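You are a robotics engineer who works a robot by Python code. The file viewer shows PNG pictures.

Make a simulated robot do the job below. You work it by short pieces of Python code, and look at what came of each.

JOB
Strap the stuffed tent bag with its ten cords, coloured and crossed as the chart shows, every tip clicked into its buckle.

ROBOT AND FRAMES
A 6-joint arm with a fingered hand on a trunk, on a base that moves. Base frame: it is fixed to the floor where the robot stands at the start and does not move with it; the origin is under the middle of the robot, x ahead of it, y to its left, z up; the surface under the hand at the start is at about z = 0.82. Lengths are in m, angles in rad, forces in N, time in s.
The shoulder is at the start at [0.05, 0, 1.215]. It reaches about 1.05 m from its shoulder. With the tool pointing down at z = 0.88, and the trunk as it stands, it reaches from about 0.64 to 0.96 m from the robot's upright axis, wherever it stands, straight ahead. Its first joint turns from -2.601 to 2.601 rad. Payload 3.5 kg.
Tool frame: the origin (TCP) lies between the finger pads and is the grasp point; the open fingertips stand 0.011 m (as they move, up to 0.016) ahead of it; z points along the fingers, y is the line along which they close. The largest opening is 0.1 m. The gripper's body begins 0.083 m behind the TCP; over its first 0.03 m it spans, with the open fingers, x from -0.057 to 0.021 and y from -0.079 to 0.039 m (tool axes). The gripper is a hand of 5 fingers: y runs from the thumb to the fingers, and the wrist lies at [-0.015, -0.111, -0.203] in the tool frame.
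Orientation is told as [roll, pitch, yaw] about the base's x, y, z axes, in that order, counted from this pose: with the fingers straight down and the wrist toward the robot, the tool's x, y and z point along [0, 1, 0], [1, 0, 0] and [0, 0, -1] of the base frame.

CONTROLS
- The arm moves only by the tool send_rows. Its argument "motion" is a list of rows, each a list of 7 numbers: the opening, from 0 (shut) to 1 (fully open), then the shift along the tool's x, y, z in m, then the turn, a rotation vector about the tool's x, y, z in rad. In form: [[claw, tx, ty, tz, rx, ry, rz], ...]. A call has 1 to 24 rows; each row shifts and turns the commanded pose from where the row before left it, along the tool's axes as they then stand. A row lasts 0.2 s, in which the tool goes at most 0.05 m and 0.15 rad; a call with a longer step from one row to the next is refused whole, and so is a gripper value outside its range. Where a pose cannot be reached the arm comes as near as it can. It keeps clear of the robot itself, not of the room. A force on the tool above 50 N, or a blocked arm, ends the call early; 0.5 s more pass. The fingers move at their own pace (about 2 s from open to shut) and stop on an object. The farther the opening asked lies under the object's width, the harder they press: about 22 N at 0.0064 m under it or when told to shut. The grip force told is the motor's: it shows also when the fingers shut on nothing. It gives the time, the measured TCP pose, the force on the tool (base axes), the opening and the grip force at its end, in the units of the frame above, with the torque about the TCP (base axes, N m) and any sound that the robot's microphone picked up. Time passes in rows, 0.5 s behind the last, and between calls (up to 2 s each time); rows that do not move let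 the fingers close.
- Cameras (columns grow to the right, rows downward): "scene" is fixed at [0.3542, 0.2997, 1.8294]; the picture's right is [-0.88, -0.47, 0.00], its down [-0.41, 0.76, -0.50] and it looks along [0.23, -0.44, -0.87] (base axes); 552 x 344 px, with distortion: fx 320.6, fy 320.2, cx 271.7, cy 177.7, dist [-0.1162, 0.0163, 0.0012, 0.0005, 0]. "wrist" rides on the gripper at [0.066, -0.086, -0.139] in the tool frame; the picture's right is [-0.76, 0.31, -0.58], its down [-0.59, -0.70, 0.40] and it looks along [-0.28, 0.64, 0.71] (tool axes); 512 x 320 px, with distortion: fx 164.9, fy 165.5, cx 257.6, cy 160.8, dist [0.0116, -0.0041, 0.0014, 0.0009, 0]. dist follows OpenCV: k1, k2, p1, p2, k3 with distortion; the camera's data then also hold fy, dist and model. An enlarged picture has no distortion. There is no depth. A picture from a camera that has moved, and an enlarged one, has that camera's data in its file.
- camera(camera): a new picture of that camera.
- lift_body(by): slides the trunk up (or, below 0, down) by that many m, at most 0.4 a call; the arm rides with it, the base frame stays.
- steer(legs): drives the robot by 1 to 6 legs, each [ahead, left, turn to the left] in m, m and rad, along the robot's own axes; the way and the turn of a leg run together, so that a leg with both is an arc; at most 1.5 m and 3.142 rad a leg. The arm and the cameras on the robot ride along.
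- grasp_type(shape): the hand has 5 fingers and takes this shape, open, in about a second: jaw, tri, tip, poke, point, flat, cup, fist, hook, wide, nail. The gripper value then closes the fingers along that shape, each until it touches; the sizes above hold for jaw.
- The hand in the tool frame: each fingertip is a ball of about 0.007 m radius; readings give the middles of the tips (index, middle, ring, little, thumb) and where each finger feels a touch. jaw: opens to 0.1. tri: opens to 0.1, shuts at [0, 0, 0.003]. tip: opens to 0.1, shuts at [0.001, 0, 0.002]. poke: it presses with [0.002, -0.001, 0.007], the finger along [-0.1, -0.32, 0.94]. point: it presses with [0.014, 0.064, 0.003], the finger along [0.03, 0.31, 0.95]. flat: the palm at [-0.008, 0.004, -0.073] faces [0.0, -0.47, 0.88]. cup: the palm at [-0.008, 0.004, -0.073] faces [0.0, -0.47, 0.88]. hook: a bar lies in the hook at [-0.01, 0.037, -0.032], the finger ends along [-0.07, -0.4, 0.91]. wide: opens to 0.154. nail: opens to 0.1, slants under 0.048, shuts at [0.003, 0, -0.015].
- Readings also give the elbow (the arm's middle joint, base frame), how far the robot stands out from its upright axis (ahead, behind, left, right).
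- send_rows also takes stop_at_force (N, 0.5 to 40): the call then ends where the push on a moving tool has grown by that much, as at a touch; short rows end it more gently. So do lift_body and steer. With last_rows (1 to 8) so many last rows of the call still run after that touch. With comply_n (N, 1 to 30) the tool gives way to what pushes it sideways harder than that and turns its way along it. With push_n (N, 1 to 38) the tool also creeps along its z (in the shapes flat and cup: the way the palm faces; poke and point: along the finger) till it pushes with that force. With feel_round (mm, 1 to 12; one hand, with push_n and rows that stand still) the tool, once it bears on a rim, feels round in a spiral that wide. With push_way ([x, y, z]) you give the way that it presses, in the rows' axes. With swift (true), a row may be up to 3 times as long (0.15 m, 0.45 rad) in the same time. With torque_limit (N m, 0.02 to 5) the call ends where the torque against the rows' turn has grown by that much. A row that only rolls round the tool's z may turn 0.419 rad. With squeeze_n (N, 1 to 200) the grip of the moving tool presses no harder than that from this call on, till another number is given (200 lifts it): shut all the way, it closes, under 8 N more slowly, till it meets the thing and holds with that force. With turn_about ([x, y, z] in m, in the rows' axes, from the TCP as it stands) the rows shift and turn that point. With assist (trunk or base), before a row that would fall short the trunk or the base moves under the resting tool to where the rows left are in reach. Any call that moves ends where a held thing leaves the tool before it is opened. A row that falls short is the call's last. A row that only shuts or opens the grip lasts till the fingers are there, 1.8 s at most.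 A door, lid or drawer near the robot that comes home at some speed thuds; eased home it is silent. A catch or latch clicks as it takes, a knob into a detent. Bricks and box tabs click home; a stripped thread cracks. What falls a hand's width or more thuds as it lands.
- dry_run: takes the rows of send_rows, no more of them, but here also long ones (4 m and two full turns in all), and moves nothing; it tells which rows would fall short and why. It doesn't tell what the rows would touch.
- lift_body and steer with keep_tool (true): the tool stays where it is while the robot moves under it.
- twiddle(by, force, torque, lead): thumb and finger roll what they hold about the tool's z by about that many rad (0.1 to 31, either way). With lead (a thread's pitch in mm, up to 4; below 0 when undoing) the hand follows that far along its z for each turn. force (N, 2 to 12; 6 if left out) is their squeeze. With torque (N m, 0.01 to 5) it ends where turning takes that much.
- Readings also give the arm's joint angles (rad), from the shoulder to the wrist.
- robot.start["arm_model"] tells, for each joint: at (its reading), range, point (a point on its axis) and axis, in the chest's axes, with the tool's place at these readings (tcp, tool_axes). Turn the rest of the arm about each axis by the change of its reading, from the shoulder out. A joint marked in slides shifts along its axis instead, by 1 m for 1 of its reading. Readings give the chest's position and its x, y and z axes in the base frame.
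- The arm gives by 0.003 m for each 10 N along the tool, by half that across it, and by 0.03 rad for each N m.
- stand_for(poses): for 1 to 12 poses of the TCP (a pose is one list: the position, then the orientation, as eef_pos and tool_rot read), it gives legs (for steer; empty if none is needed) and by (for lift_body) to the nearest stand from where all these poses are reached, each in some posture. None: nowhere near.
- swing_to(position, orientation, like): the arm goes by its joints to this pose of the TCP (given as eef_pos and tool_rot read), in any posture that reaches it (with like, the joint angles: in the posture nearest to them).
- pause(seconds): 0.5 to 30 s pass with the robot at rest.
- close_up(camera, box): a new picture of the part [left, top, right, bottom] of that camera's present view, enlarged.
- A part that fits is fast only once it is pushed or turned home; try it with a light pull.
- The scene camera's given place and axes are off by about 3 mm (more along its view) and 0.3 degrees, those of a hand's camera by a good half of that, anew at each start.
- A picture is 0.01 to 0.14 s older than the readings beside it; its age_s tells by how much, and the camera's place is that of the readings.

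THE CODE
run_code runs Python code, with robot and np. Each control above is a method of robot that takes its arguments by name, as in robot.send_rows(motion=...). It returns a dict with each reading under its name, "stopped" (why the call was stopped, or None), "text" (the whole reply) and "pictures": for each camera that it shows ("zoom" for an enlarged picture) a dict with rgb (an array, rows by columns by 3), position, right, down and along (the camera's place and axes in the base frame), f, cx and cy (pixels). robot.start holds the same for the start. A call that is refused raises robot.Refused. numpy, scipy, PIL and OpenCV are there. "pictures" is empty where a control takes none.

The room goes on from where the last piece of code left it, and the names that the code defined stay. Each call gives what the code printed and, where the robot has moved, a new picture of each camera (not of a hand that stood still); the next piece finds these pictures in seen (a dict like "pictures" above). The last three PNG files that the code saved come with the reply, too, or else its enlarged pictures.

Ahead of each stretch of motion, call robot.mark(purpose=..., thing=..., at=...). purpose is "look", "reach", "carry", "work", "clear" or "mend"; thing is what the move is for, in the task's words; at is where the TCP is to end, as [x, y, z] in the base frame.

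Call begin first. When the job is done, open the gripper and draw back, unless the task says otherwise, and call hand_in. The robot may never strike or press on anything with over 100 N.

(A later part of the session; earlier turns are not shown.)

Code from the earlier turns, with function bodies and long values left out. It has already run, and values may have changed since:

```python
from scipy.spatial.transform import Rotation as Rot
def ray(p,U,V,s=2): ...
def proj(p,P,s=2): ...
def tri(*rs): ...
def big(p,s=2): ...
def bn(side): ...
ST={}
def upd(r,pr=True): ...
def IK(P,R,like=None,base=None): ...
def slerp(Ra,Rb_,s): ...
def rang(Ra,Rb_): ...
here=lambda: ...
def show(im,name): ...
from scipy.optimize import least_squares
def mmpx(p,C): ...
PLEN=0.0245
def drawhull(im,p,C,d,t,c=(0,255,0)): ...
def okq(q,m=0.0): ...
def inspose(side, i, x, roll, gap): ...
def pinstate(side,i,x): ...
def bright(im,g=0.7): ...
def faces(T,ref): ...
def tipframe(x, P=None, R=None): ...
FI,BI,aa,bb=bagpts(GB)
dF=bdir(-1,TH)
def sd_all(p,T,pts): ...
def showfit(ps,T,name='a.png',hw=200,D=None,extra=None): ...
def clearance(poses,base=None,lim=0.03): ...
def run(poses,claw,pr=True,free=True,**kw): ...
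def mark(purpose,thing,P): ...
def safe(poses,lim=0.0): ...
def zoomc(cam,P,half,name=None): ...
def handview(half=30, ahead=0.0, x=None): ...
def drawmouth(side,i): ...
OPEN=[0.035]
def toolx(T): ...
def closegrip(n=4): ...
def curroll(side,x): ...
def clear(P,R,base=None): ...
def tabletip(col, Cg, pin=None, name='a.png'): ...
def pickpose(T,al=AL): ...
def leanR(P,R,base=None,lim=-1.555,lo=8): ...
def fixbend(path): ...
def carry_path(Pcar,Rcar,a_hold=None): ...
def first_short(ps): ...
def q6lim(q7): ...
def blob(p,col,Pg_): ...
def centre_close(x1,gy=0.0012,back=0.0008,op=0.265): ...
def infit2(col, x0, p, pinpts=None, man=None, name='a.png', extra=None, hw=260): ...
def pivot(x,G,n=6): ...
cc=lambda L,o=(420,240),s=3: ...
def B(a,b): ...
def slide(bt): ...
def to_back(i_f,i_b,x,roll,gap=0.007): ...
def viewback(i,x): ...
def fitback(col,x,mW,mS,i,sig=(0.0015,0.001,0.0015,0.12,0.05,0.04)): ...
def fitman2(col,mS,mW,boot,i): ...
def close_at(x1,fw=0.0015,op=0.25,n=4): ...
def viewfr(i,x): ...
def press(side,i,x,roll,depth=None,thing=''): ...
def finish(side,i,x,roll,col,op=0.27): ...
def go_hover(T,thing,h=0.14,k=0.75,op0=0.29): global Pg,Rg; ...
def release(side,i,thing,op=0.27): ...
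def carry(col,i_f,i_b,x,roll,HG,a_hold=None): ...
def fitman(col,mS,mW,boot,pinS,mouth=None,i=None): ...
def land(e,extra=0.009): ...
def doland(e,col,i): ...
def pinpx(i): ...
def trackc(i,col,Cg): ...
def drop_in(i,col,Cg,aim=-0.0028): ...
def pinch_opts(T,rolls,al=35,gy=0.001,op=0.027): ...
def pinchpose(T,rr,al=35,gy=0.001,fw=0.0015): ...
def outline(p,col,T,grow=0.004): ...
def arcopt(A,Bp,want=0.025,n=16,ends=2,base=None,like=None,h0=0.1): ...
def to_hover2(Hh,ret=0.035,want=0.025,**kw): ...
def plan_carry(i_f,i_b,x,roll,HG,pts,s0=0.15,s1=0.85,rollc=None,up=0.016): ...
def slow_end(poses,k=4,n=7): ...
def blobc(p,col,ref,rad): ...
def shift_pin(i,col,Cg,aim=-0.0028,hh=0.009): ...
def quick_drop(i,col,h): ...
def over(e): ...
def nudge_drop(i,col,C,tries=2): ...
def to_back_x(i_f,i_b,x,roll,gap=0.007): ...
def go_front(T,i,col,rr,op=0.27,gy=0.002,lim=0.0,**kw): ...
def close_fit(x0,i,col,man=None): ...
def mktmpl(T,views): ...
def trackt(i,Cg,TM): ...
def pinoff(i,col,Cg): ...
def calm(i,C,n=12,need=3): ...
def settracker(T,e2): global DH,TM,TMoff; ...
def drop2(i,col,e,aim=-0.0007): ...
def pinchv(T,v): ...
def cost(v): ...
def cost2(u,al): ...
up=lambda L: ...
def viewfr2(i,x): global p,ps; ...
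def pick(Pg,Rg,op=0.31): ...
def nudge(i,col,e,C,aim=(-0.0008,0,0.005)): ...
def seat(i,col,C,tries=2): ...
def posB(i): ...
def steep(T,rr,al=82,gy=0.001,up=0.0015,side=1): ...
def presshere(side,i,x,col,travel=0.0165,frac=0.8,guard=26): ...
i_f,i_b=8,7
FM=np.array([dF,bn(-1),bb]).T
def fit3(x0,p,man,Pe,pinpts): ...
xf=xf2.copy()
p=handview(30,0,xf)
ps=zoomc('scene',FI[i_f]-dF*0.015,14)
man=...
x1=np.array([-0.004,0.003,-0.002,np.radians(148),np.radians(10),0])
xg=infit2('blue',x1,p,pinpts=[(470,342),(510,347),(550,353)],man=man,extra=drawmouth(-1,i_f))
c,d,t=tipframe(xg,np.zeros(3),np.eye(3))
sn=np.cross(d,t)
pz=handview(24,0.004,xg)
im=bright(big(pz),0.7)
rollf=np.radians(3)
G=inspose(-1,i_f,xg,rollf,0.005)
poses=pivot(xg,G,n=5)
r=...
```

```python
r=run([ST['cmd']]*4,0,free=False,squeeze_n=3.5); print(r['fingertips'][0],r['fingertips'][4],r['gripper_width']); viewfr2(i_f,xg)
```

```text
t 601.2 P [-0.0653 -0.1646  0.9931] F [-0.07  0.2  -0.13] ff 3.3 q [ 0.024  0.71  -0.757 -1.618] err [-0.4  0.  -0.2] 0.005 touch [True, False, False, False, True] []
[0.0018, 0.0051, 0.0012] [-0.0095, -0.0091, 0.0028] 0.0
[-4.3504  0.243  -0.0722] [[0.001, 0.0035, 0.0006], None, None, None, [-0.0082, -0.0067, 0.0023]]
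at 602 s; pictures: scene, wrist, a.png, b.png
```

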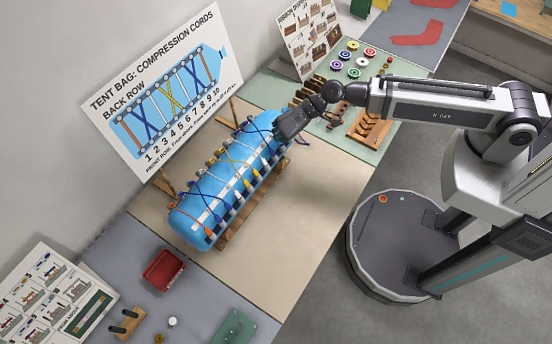

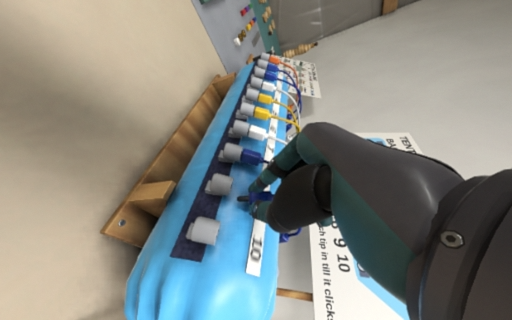

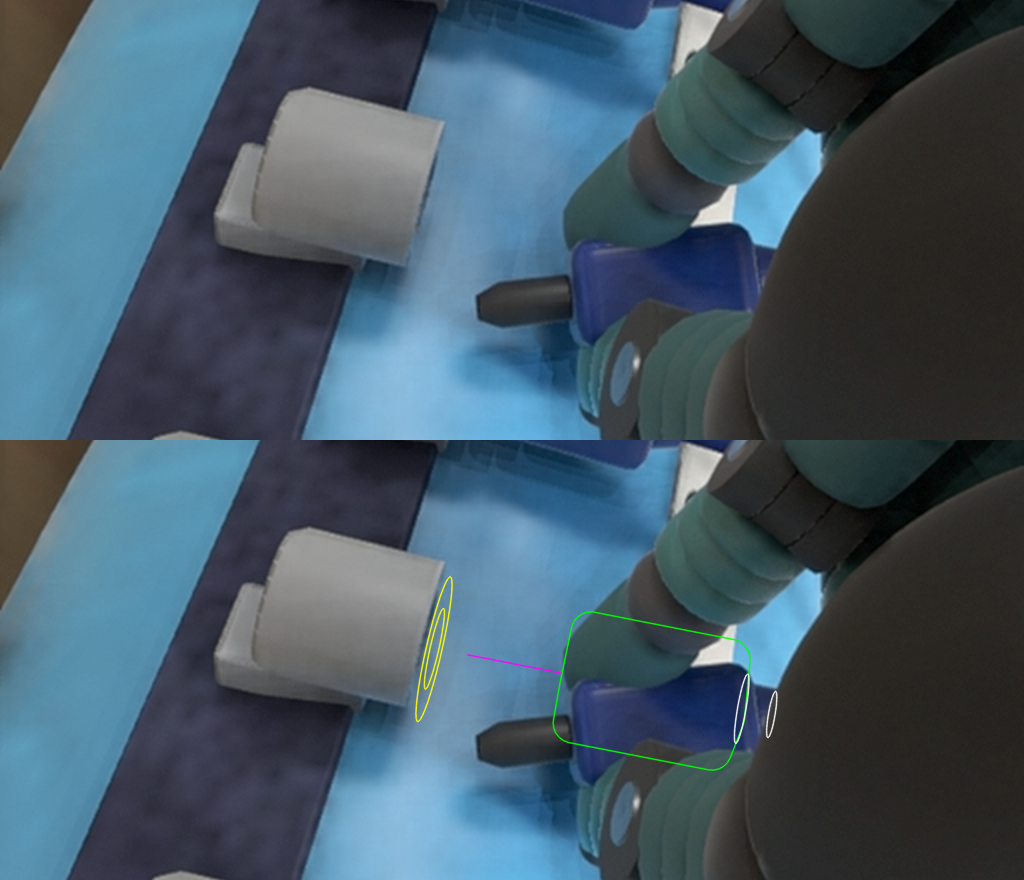

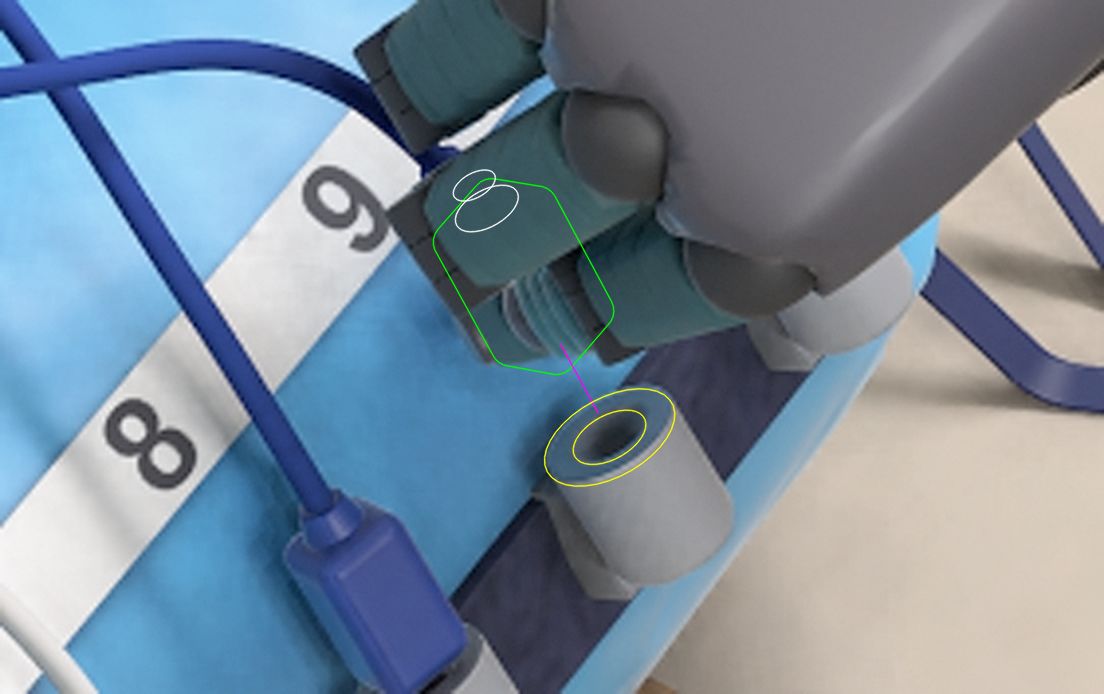

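```python
r=upd(robot.pause(seconds=0.5),False); print(r['fingertips'][0],r['fingertips'][4],r['touch'])
x1=np.array([-0.006,-0.001,-0.001,np.radians(148),np.radians(27),0])
p=handview(30,0.004,x1); im=bright(big(p),0.65); show(im,'a.png')
im2=im.copy(); drawhull(im2,p,*tipframe(x1)); show(im2,'b.png')
```

```text
[0.0035, 0.0056, 0.001] [-0.0081, -0.0087, 0.0035] [[0.0022, 0.0035, 0.0029], None, None, None, [-0.0059, -0.007, 0.0038]]
at 603 s; pictures: scene, wrist, a.png, b.png
```

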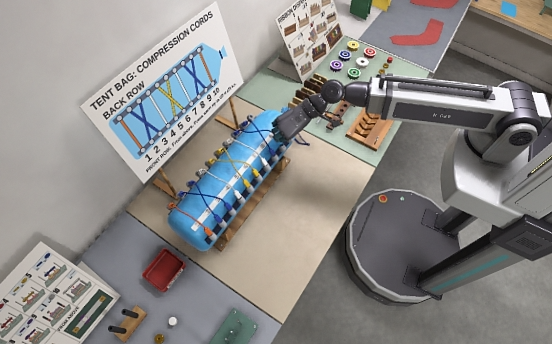

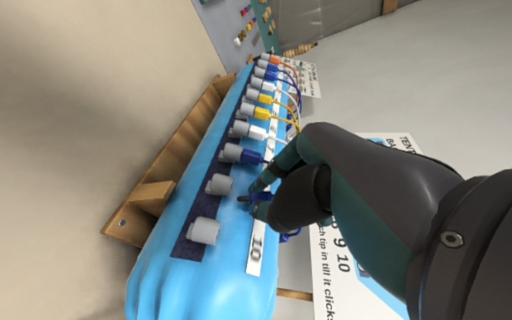

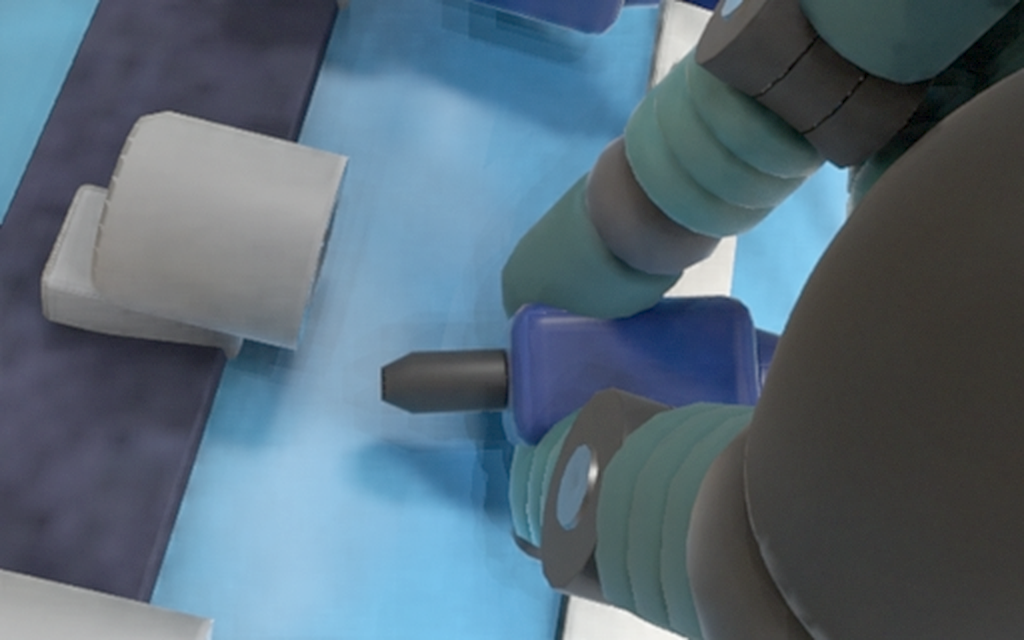

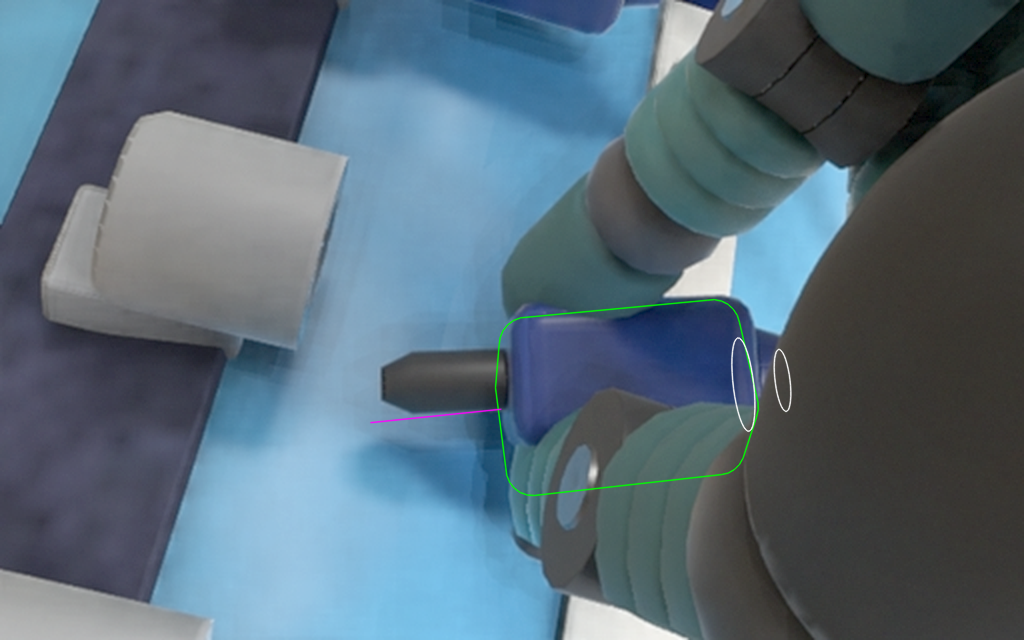

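```python
def fit4(x0,p,man,end,pinpts,Pe=None,tsig=0.002,sides=None):
    t=ST['r']['touch']; ti,tt=np.array(t[0]),np.array(t[4]); m=(ti+tt)/2; man=np.array(man,float); x0=np.array(x0,float)
    def res(x):
        T=tipframe(x); mm=mmpx(p,T[0]); s1,s2=sd_all(p,T,man); out=list(s1*mm/0.0002)
        c,d,tn=tipframe(x,np.zeros(3),np.eye(3)); sn=np.cross(d,tn); L=(ti-tt)/np.linalg.norm(ti-tt)
        out+=[(c-m)@sn/0.0008,(L@d)/0.25,(L@tn)/0.25,(c-m)@tn/tsig]
        if Pe is not None: out+=list((T[0]+T[1]*PLEN-Pe)/0.0007)
        e=proj(p,T[0]+T[1]*PLEN); b=proj(p,T[0]+T[1]*0.012); n=np.array([-(e-b)[1],(e-b)[0]]); n/=np.linalg.norm(n)
        out+=[(np.array(q)-e)@n*mm/0.00012 for q in pinpts]+list((e-np.array(end))*mm/0.0003)
        return np.r_[out,(x-x0)/np.array([0.006]*3+[0.2,0.3,0.4])]
    s=least_squares(res,x0,x_scale=[0.001]*3+[0.05]*3,loss='soft_l1',f_scale=2); x=s.x
    Cv=np.linalg.inv(s.jac.T@s.jac); c,d,tn=tipframe(x,np.zeros(3),np.eye(3))
    print('rms',np.sqrt(np.mean(s.fun**2)).round(2),(x[:3]*1000).round(1),np.degrees(x[3:]).round(1),'sd',(np.sqrt(np.diag(Cv))*[1000,1000,1000,57,57,57]).round(1),'grip',((m-c)@np.array([d,tn,np.cross(d,tn)]).T*1000).round(1)); return x
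man=[(510,345),(513,318),(528,304),(680,297),(725,296),(744,304),(755,325),(759,370),(510,400),(514,425),(528,443)]
for r0 in(0.4,-0.4):
    x1[5]=r0; xg2=fit4(x1,p,man,(381,384),[(410,382),(500,380)]); print(pinstate(-1,i_f,xg2),tipframe(xg2)[1]@FM,np.degrees(curroll(-1,xg2)))
    if r0>0: xa=xg2
    else: xb=xg2
showfit([p],tipframe(xa),'a.png',hw=260); showfit([p],tipframe(xb),'b.png',hw=260)
```

```text
rms 0.8 [-6.2  1.9 -0.7] [144.7  21.6 -27.7] sd [0.5 0.6 1.  1.5 0.9 2.9] grip [ 6.8 -0.1 -1.4]
[-6.8722 -5.5937 -7.9203] [ 0.9725 -0.0982 -0.2112] -25.22697122576168
rms 0.67 [-6.1  1.7 -1. ] [144.5  21.5 -27.6] sd [0.5 0.6 1.  1.5 0.9 3. ] grip [ 6.8 -0.5 -1.4]
[-6.8543 -5.3018 -8.0665] [ 0.9728 -0.1008 -0.2085] -25.11628705164082
at 603 s; pictures: a.png, b.png
```

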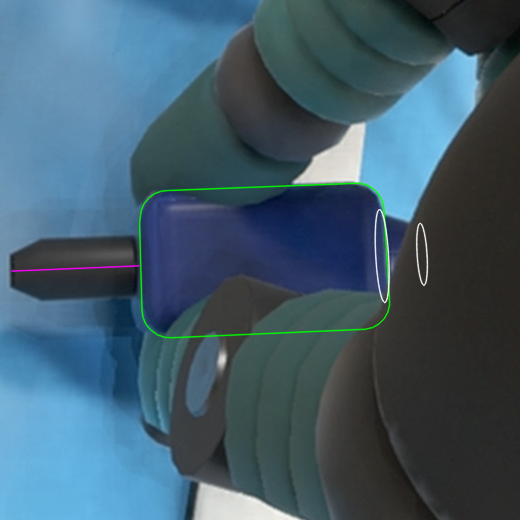

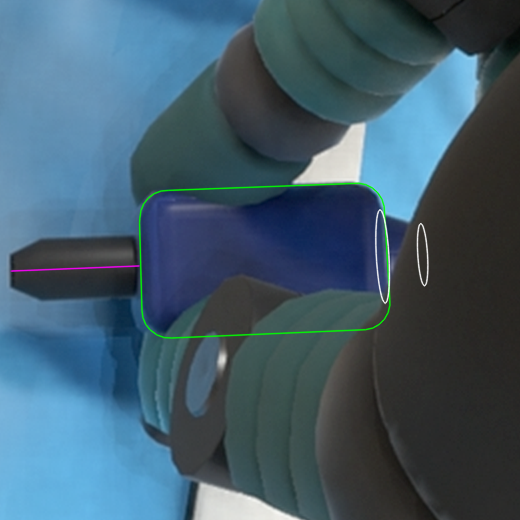

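```python
xg=xa.copy(); rollf=np.radians(-24); G=inspose(-1,i_f,xg,rollf,0.005); poses=pivot(xg,G,n=5)
print(rang(G[1],ST['R']))
clearance([inspose(-1,i_f,xg,rollf,-0.005)],lim=0.015)
if safe(poses,0.0):
    mark('mend','blue tip over front buckle 9',G[0]); r=run(poses+[poses[-1]],0,stop_at_force=5); viewfr2(i_f,xg); print(r['fingertips'][0],r['fingertips'][4])
```

```text
0.23602363577954236
clear {'bag': (10, 'ttip', 0), 'buckle': (0, 'ttip', 0)}
n 5 bad [] min [ 1.434  0.015  0.738 -0.741 -1.586] max [ 1.456  0.02   0.846 -0.7   -1.521] maxstep 0.03
clear {'bag': (11, 'ttip', 0), 'buckle': (10, 'ttip', 4), 'blocks': (15, 'itip', 1), 'cords': (21, 'itip', 1)}
t 604.1 P [-0.0691 -0.1606  0.9949] F [0.  0.1 0.8] ff 3.9 q [ 0.017  0.85  -0.698 -1.525] err [-0.1 -0.1  0.8] 0.003 touch [True, False, False, False, True] []
[-5.2493  0.1806 -0.0376] [[0.0026, 0.0036, 0.0026], None, None, None, [-0.0063, -0.0073, 0.0044]]
[0.0035, 0.0056, 0.001] [-0.0081, -0.0087, 0.0035]
at 604 s; pictures: scene, wrist, a.png, b.png
```

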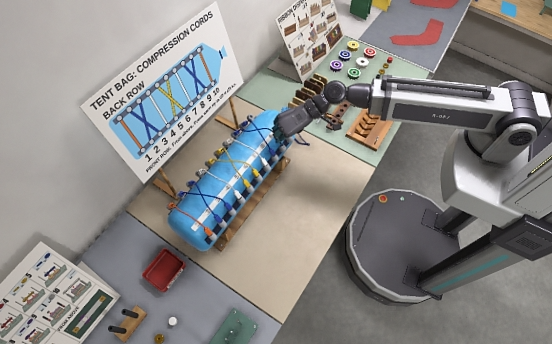

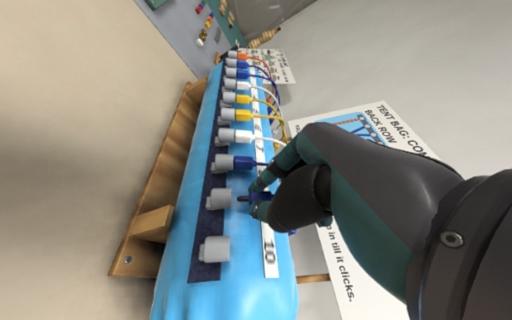

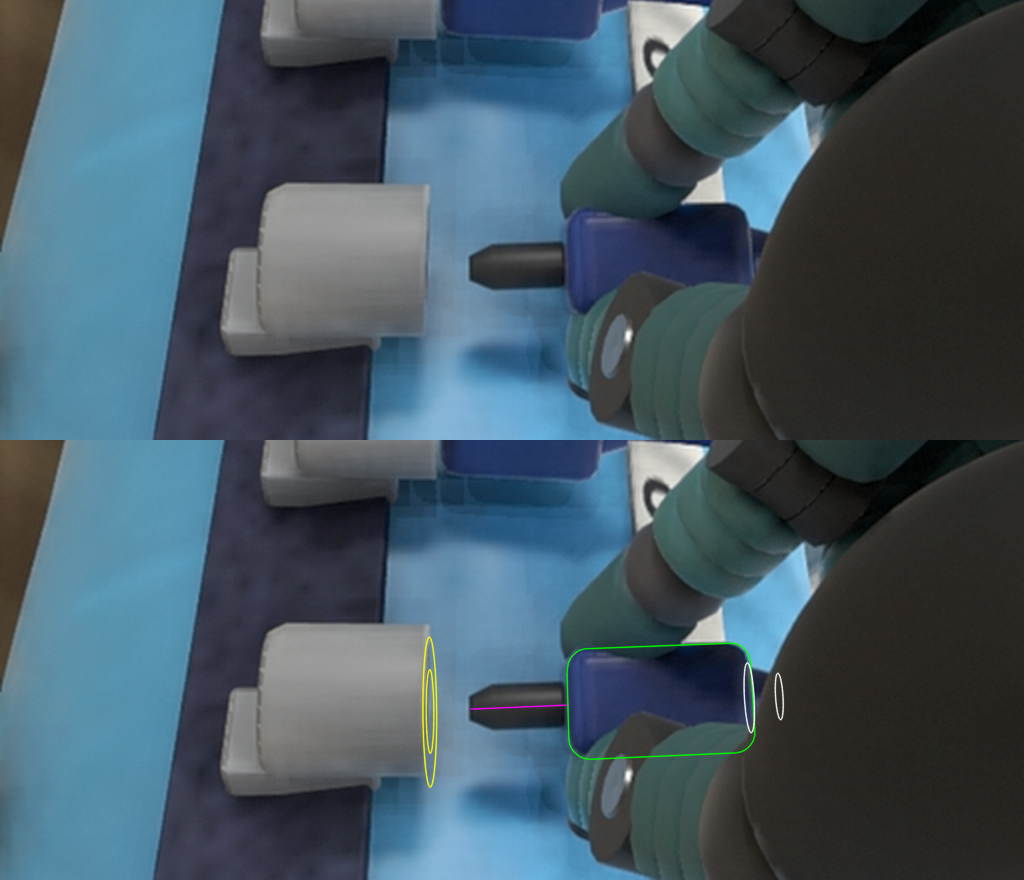

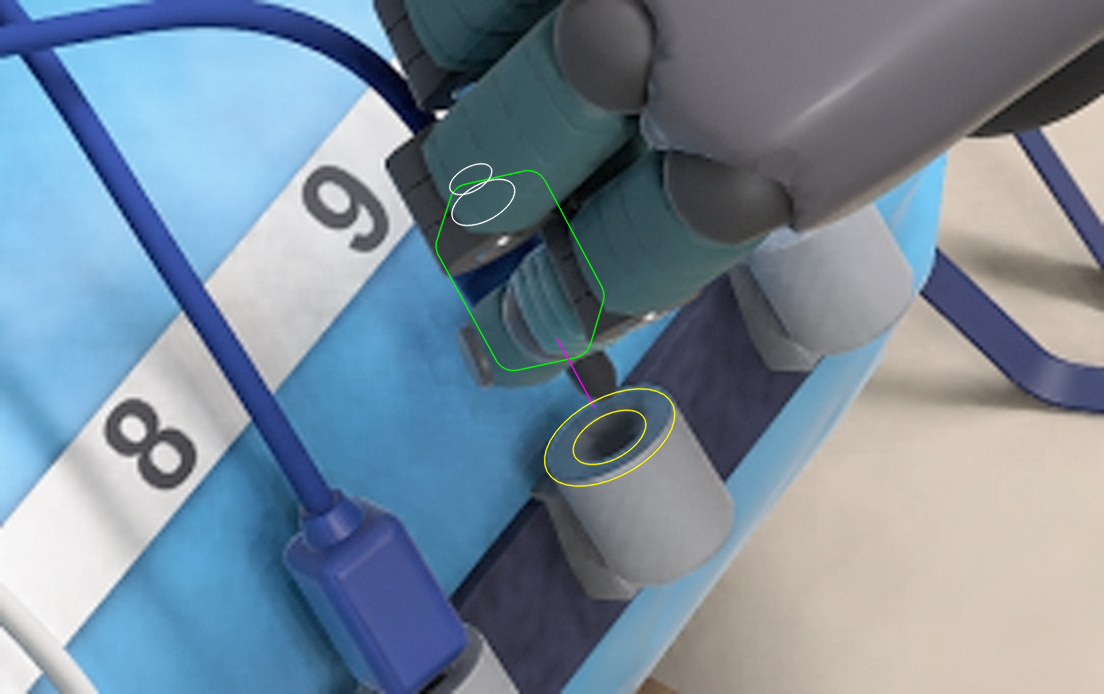

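```python
pz=zoomc('scene',FI[i_f]-dF*0.004,6); im=bright(big(pz),0.6); drawmouth(-1,i_f)(im,pz); show(im,'a.png')
Pe,e1=tri(ray(ps,607,396),ray(p,470,367)); Pm,e2_=tri(ray(ps,610,435),ray(p,427,360))
print('pin',((Pe-FI[i_f])@FM*1000).round(1),e1,'mouth',((Pm-FI[i_f])@FM*1000).round(1),e2_,'rel',((Pe-Pm)@FM*1000).round(1))
for nm,v in(('dF',dF),('n',bn(-1)),('b',bb)): print(nm,(proj(pz,FI[i_f]+v*0.001)-proj(pz,FI[i_f])).round(1),(proj(p,FI[i_f]+v*0.001)-proj(p,FI[i_f])).round(1))
```

```text
pin [-5.9  2.2 -1.1] [0.0006, 0.0006] mouth [-0.2  1.   0.6] [0.0006, 0.0006] rel [-5.6  1.1 -1.8]
dF [3.2 6. ] [-7.8  0.3]
n [6.  0.8] [-0.7 -3.4]
b [-4.4  5.5] [ 0.3 -7.1]
at 604 s; pictures: a.png
```

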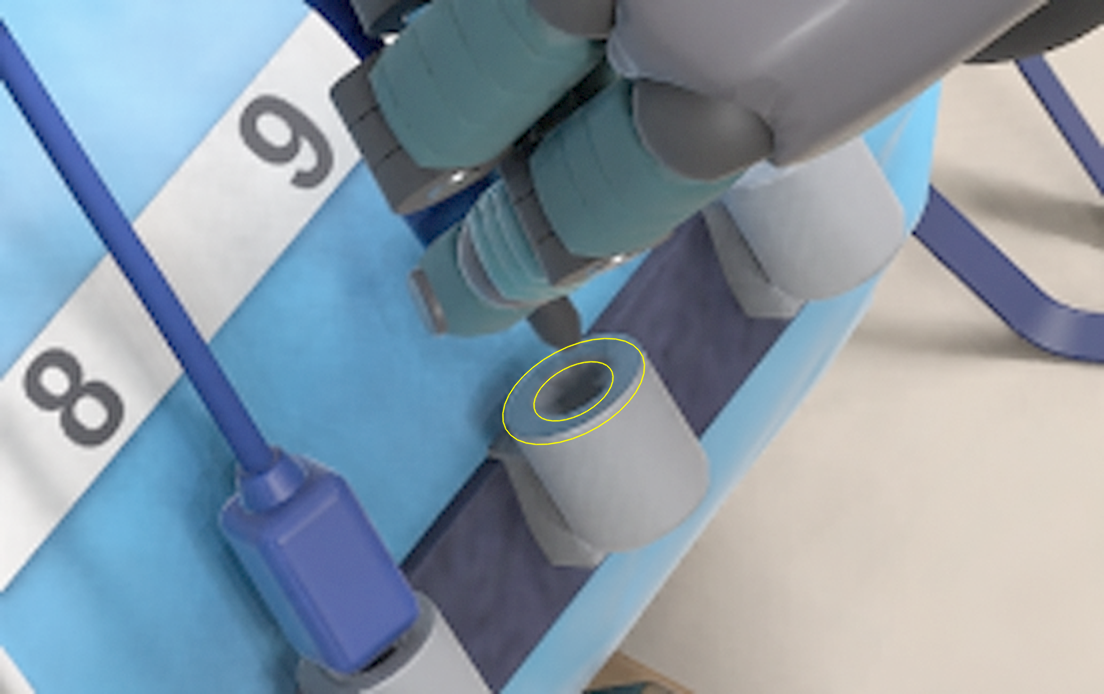

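```python
P0,Rc=ST['cmd']; lat=FM@np.array([0,-0.0011,0.0018]); xg[:3]+=Rc.T@(FM@np.array([-0.0004,0.0009,-0.0018]))
mark('mend','blue pin into the funnel of front buckle 9',P0+lat+dF*0.0105)
r=run([(P0+lat+dF*s,Rc) for s in(0.002,0.005,0.0075,0.0095,0.011,0.012,0.012)],0,free=False,stop_at_force=3.5)
print(r['stopped'],(np.array(r.get('mean force',r['ft_force']))@FM).round(1)); viewfr2(i_f,xg); print(r['fingertips'][0],r['fingertips'][4])
```

```text
t 606.2 P [-0.0736 -0.1602  0.9863] F [ 1.1 -0.4  0.6] ff 3.6 q [ 0.014  0.862 -0.679 -1.539] err [ 0.4 -1.5  2.8] 0.002 touch [True, False, False, False, True] ["stopped in row 7: the force on the tool changed by as much as was asked; the commanded pose now lies on the row's line, as far along as the tool got"]
stopped in row 7: the force on the tool changed by as much as was asked; the commanded pose now lies on the row's line, as far along as the tool got [-1.1 -0.7 -0.3]
[ 3.6549  0.9003 -1.4568] [[0.0017, 0.0047, 0.0018], None, None, None, [-0.0077, -0.0069, 0.0029]]
[0.0033, 0.0062, 0.002] [-0.0081, -0.0087, 0.0035]
at 606 s; pictures: scene, wrist, a.png, b.png
```

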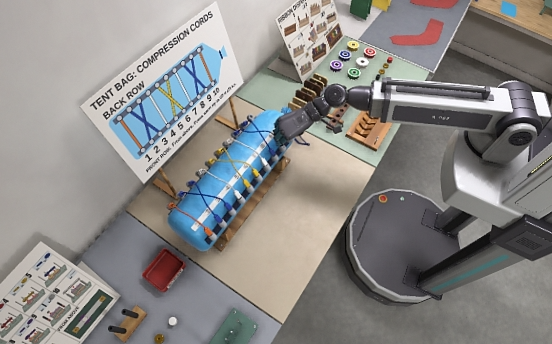

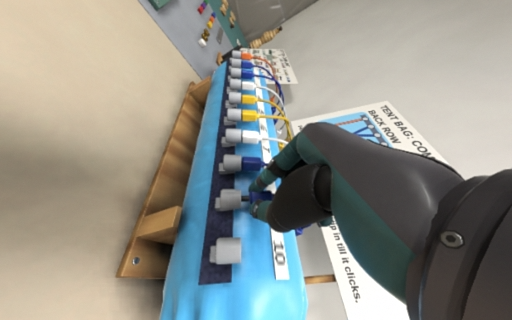

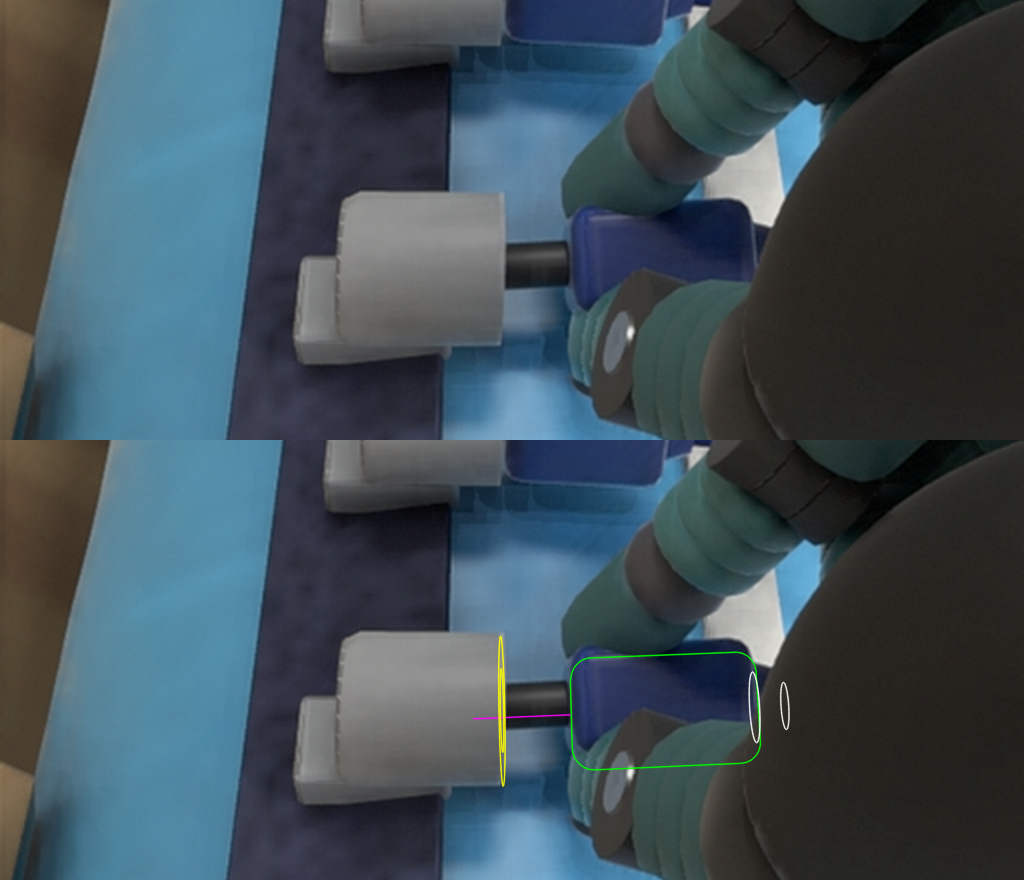

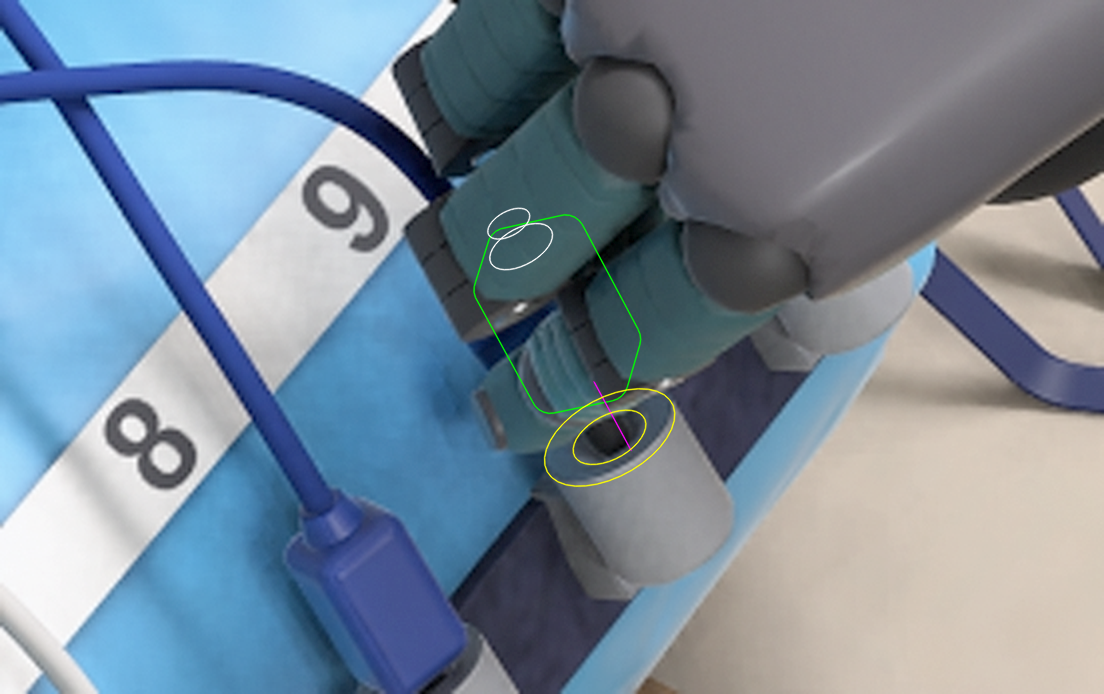

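```python
ST['cmd']=here()
d_=dF+bb*(-0.02); d_/=np.linalg.norm(d_); t_=bn(-1)-d_*(bn(-1)@d_); t_/=np.linalg.norm(t_)
xg=xa.copy(); xg[0]-=0.0004; T=tipframe(xg); print((T[0]-FI[i_f])@FM*1000,T[1]@FM,np.degrees(curroll(-1,xg)))
T=(FI[i_f]+dF*0.0043-d_*PLEN,d_,Rot.from_rotvec(d_*np.radians(-24)).as_matrix()@t_)
tt=faces(T,bn(-1)); print('r0',np.degrees(np.arctan2(tt@bb,tt@bn(-1))))
for al in(35,48,60):
    for rr in(-24,-16,-10):
        P,R=pinchpose(T,rr,al=al,gy=0.001); q=IK(P,R); OPEN[0]=0.021; print(al,rr,q.round(2),okq(q),round(rang(R,ST['R']),2),end=' '); clearance([(P,R),(P+dF*0.008,R)],lim=0.012)
```

```text
[-20.7495  -0.2197   0.1821] [ 1.     -0.0003  0.001 ] -23.939295263475696
r0 -23.99574322994612
35 -24 [-0.15  1.47  0.    0.09  0.94 -1.24 -2.04] True 0.62 clear {'bag': (2, 'ttip', 1), 'buckle': (6, 'itip', 1)}
35 -16 [-0.19  1.48  0.    0.07  0.84 -1.13 -1.9 ] True 0.53 clear {'bag': (4, 'ttip', 1), 'buckle': (6, 'itip', 1)}
35 -10 [-0.22  1.5   0.    0.06  0.74 -1.06 -1.78] True 0.46 clear {'bag': (6, 'ttip', 1), 'buckle': (6, 'itip', 1)}
48 -24 [-0.16  1.49  0.    0.13  0.87 -1.42 -1.86] True 0.69 clear {'bag': (2, 'ttip', 1), 'buckle': (6, 'itip', 1)}
48 -16 [-0.18  1.51  0.    0.12  0.79 -1.33 -1.73] True 0.6 clear {'bag': (4, 'ttip', 1), 'buckle': (6, 'itip', 1)}
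48 -10 [-0.2   1.52  0.    0.11  0.71 -1.27 -1.62] True 0.53 clear {'bag': (6, 'ttip', 1), 'buckle': (6, 'itip', 1)}
60 -24 [-0.16  1.5   0.    0.17  0.83 -1.59 -1.72] True 0.81 clear {'bag': (2, 'ttip', 1), 'buckle': (6, 'itip', 1), 'cords': (10, 'little', 1)}
60 -16 [-0.18  1.52  0.    0.16  0.77 -1.5  -1.6 ] True 0.72 clear {'bag': (4, 'ttip', 1), 'buckle': (6, 'itip', 1), 'cords': (9, 'little', 1)}
60 -10 [-0.19  1.53  0.    0.15  0.72 -1.45 -1.5 ] True 0.66 clear {'bag': (6, 'ttip', 1), 'buckle': (6, 'itip', 1), 'cords': (8, 'little', 1)}
at 606 s; pictures: none, as the robot has not moved
```

```python
Pg,Rg=pinchpose(T,-15,al=48,gy=0.001)
mark('mend','blue tip standing in front buckle 9',Pg)
r=run([ST['cmd']]*2,[0.2,0.2],free=False); print(r['fingertips'][0],r['fingertips'][4],r.get('touch'))
x0=toolx(T); p=viewfr(i_f,x0)
```

```text
t 607.9 P [-0.0737 -0.1601  0.986 ] F [ 0.28 -0.06  0.41] ff 0.1 q [ 0.014  0.862 -0.679 -1.539] err [-0.1  0.1 -0.3] 0.0 touch [] []
[0.0004, 0.0164, 0.004] [0.0003, -0.0182, 0.0028] None
at 608 s; pictures: scene, wrist, a.png
```

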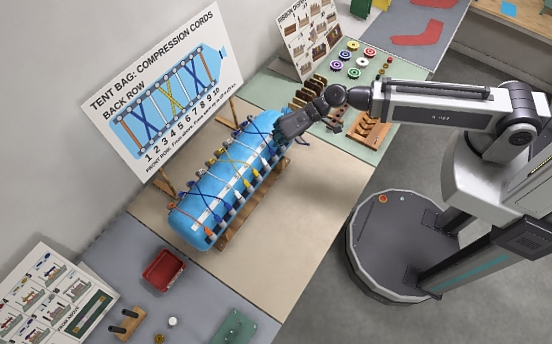

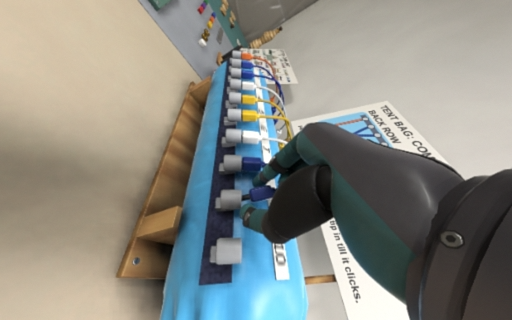

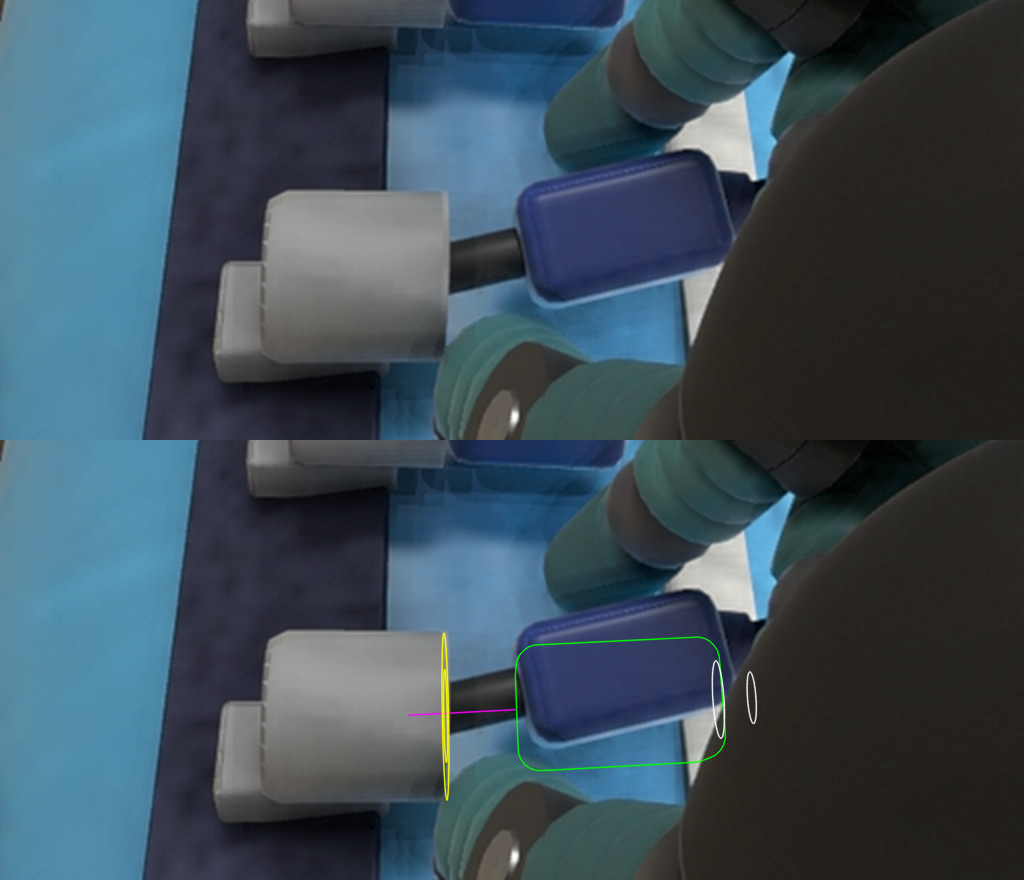

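```python
Pc,Rc=ST['cmd']; OPEN[0]=0.02
poses=[(Pc+(Pg-Pc)*(0.5-0.5*np.cos(np.pi*s)),slerp(Rc,Rg,0.5-0.5*np.cos(np.pi*s))) for s in np.linspace(0,1,9)[1:]]
if safe(poses,0.0):
    r=run(poses+[poses[-1]],0.2,squeeze_n=200); print(r.get('touch'))
    x0=toolx(T); print(x0[:3]*1000,np.degrees(x0[3:]),r['fingertips'][0],r['fingertips'][4]); p=viewfr(i_f,x0)
    ps=zoomc('scene',FI[i_f]-dF*0.015,14); im=bright(big(ps),0.7); drawhull(im,ps,*T); drawmouth(-1,i_f)(im,ps); show(im,'b.png')
```

```text
n 8 bad [] min [ 1.422  0.015  0.775 -1.322 -1.713] max [ 1.512  0.114  0.857 -0.711 -1.544] maxstep 0.12
clear {'bag': (6, 'ttip', 7), 'buckle': (2, 'ttip', 0), 'blocks': (13, 'itip', 2), 'cords': (21, 'ring', 7)}
t 610.0 P [-0.0677 -0.1603  0.9898] F [ 0.   0.2 -0.6] ff 0.0 q [ 0.117  0.778 -1.316 -1.719] err [ 0.8  1.4 -1.2] 0.006 touch [] []
None
[0.0817 0.558  0.9902] [132.0983   0.0009  -8.8659] [0.0014, 0.0179, 0.0046] [0.0003, -0.0182, 0.0028]
at 610 s; pictures: scene, wrist, a.png, b.png
```

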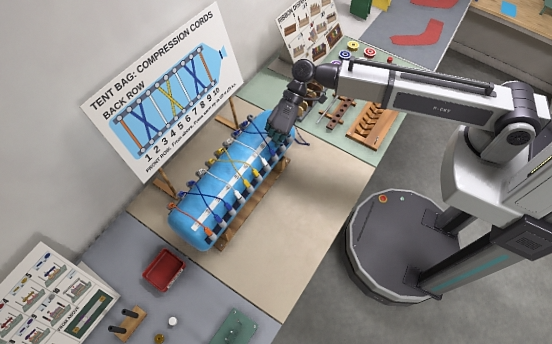

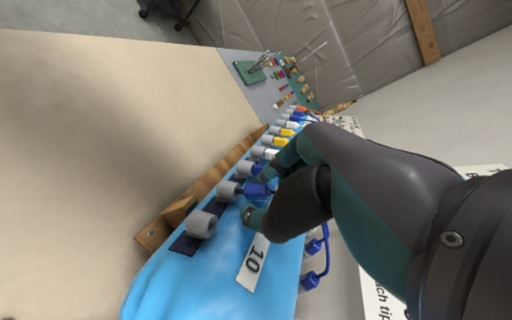

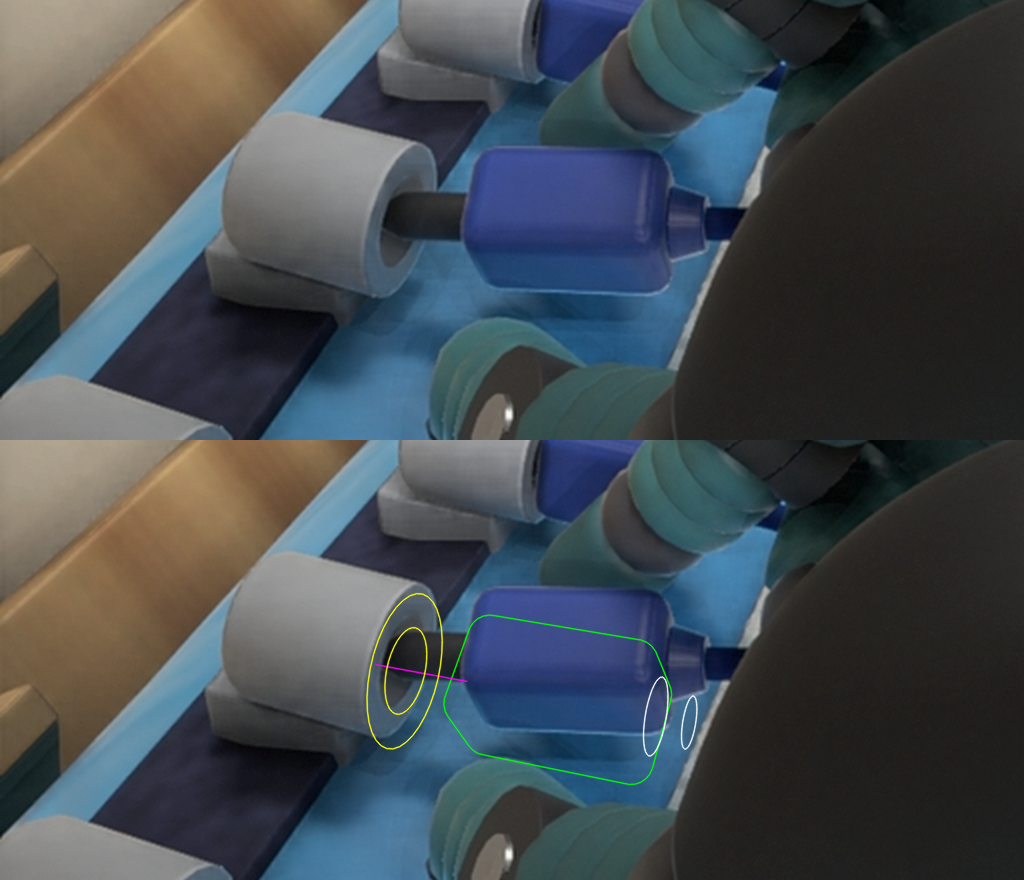

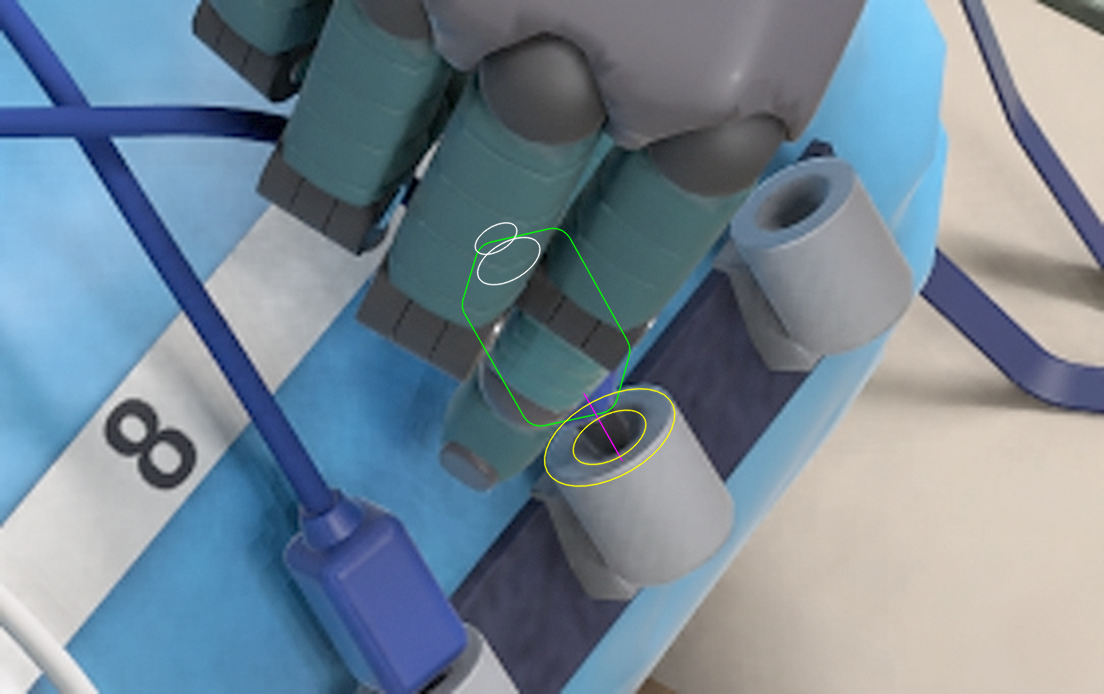

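```python
man=np.array([(u,v+100) for u,v in[(463,225),(467,195),(473,163),(490,148),(550,147),(610,148),(655,149),(668,165),(670,275),(655,294),(600,293),(540,291),(495,287),(475,262)]],float)
mo=np.array([402,318.]); o,dr=ray(p,*mo); dr=dr/np.linalg.norm(dr); Mw=o+dr*((FI[i_f]-o)@dr); print('mouth off',((Mw-FI[i_f])@FM*1000).round(1))
def res(x):
    Tq=tipframe(x); mm=mmpx(p,Tq[0]); s1,s2=sd_all(p,Tq,man); out=list(s1*mm/0.0002); E=(Tq[0]+Tq[1]*PLEN-Mw)@FM
    e=proj(p,Tq[0]+Tq[1]*PLEN); b=proj(p,Tq[0]+Tq[1]*0.012); n=np.array([-(e-b)[1],(e-b)[0]]); n/=np.linalg.norm(n)
    out+=[(np.array(q)-e)@n*mm/0.00012 for q in[(410,315),(460,317),(720,324)]]+[(E[0]-0.004)/0.002,E[1]/0.001,E[2]/0.001]
    return np.r_[out,(x-x0)/np.array([0.006]*3+[0.2,0.3,0.3])]
s=least_squares(res,x0,x_scale=[0.001]*3+[0.05]*3,loss='soft_l1',f_scale=2); x1=s.x; T1=tipframe(x1)
print(np.sqrt(np.mean(s.fun**2)).round(2),x1[:3]*1000,np.degrees(x1[3:]),(T1[0]+T1[1]*PLEN-Mw)@FM*1000,T1[1]@FM,np.degrees(curroll(-1,x1)))
showfit([p,ps],T1,'a.png',hw=260,extra=drawmouth(-1,i_f))
```

```text
mouth off [0.7 1.2 0.7]
0.53 [0.6908 5.41   0.1422] [132.4385   9.5877  -4.6196] [ 3.0419  0.1137 -0.2492] [ 0.9826 -0.0377 -0.182 ] -19.629665420217744
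at 610 s; pictures: a.png
```

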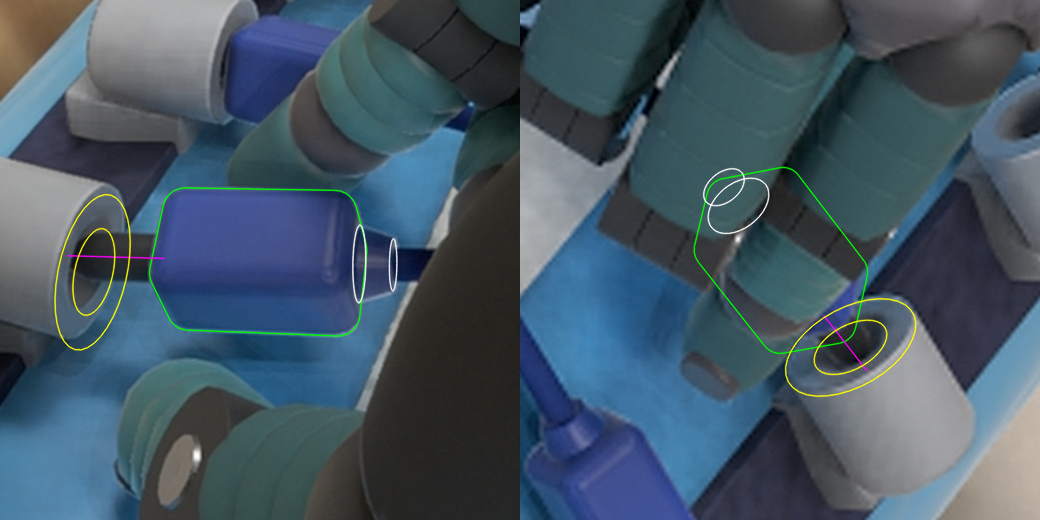

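```python
_,d_,t_=tipframe(x0,np.zeros(3),np.eye(3)); dl=t_*0.0012+np.array([0,0.0005,0]); Pc,Rc=ST['cmd']; G=(Pc+Rc@dl,Rc)
r=run([G,G],[0.16,0.16]); r=closegrip(); t=r['touch']; print(r['fingertips'][0],r['fingertips'][4],(np.array(r['mean force'])@FM).round(1))
x2=x1.copy(); x2[:3]-=dl; x2[1]=(t[0][1]+t[4][1])/2; x2[4]=0.02; x2[5]=-0.03; p=viewfr(i_f,x2)
ps=zoomc('scene',FI[i_f]-dF*0.015,14); im=bright(big(ps),0.7); drawhull(im,ps,*tipframe(x2)); drawmouth(-1,i_f)(im,ps); show(im,'b.png')
```

```text
t 610.8 P [-0.0697 -0.1604  0.9893] F [0.6 0.1 0.4] ff 0.0 q [ 0.115  0.778 -1.316 -1.717] err [-0.4  0.8 -1.8] 0.003 touch [] []
t 612.5 P [-0.07   -0.1604  0.9895] F [-0.38  0.34  0.24] ff 22.3 q [ 0.115  0.778 -1.316 -1.717] err [-0.6  0.5 -0.9] 0.002 touch [True, False, False, False, True] []
touch ([0.0005, 0.0089, 0.0023], [-0.0005, -0.0054, 0.002])
[0.0015, 0.0119, 0.0025] [-0.0006, -0.0101, 0.0024] [-0.   0.5  0.3]
at 612 s; pictures: scene, wrist, a.png, b.png
```

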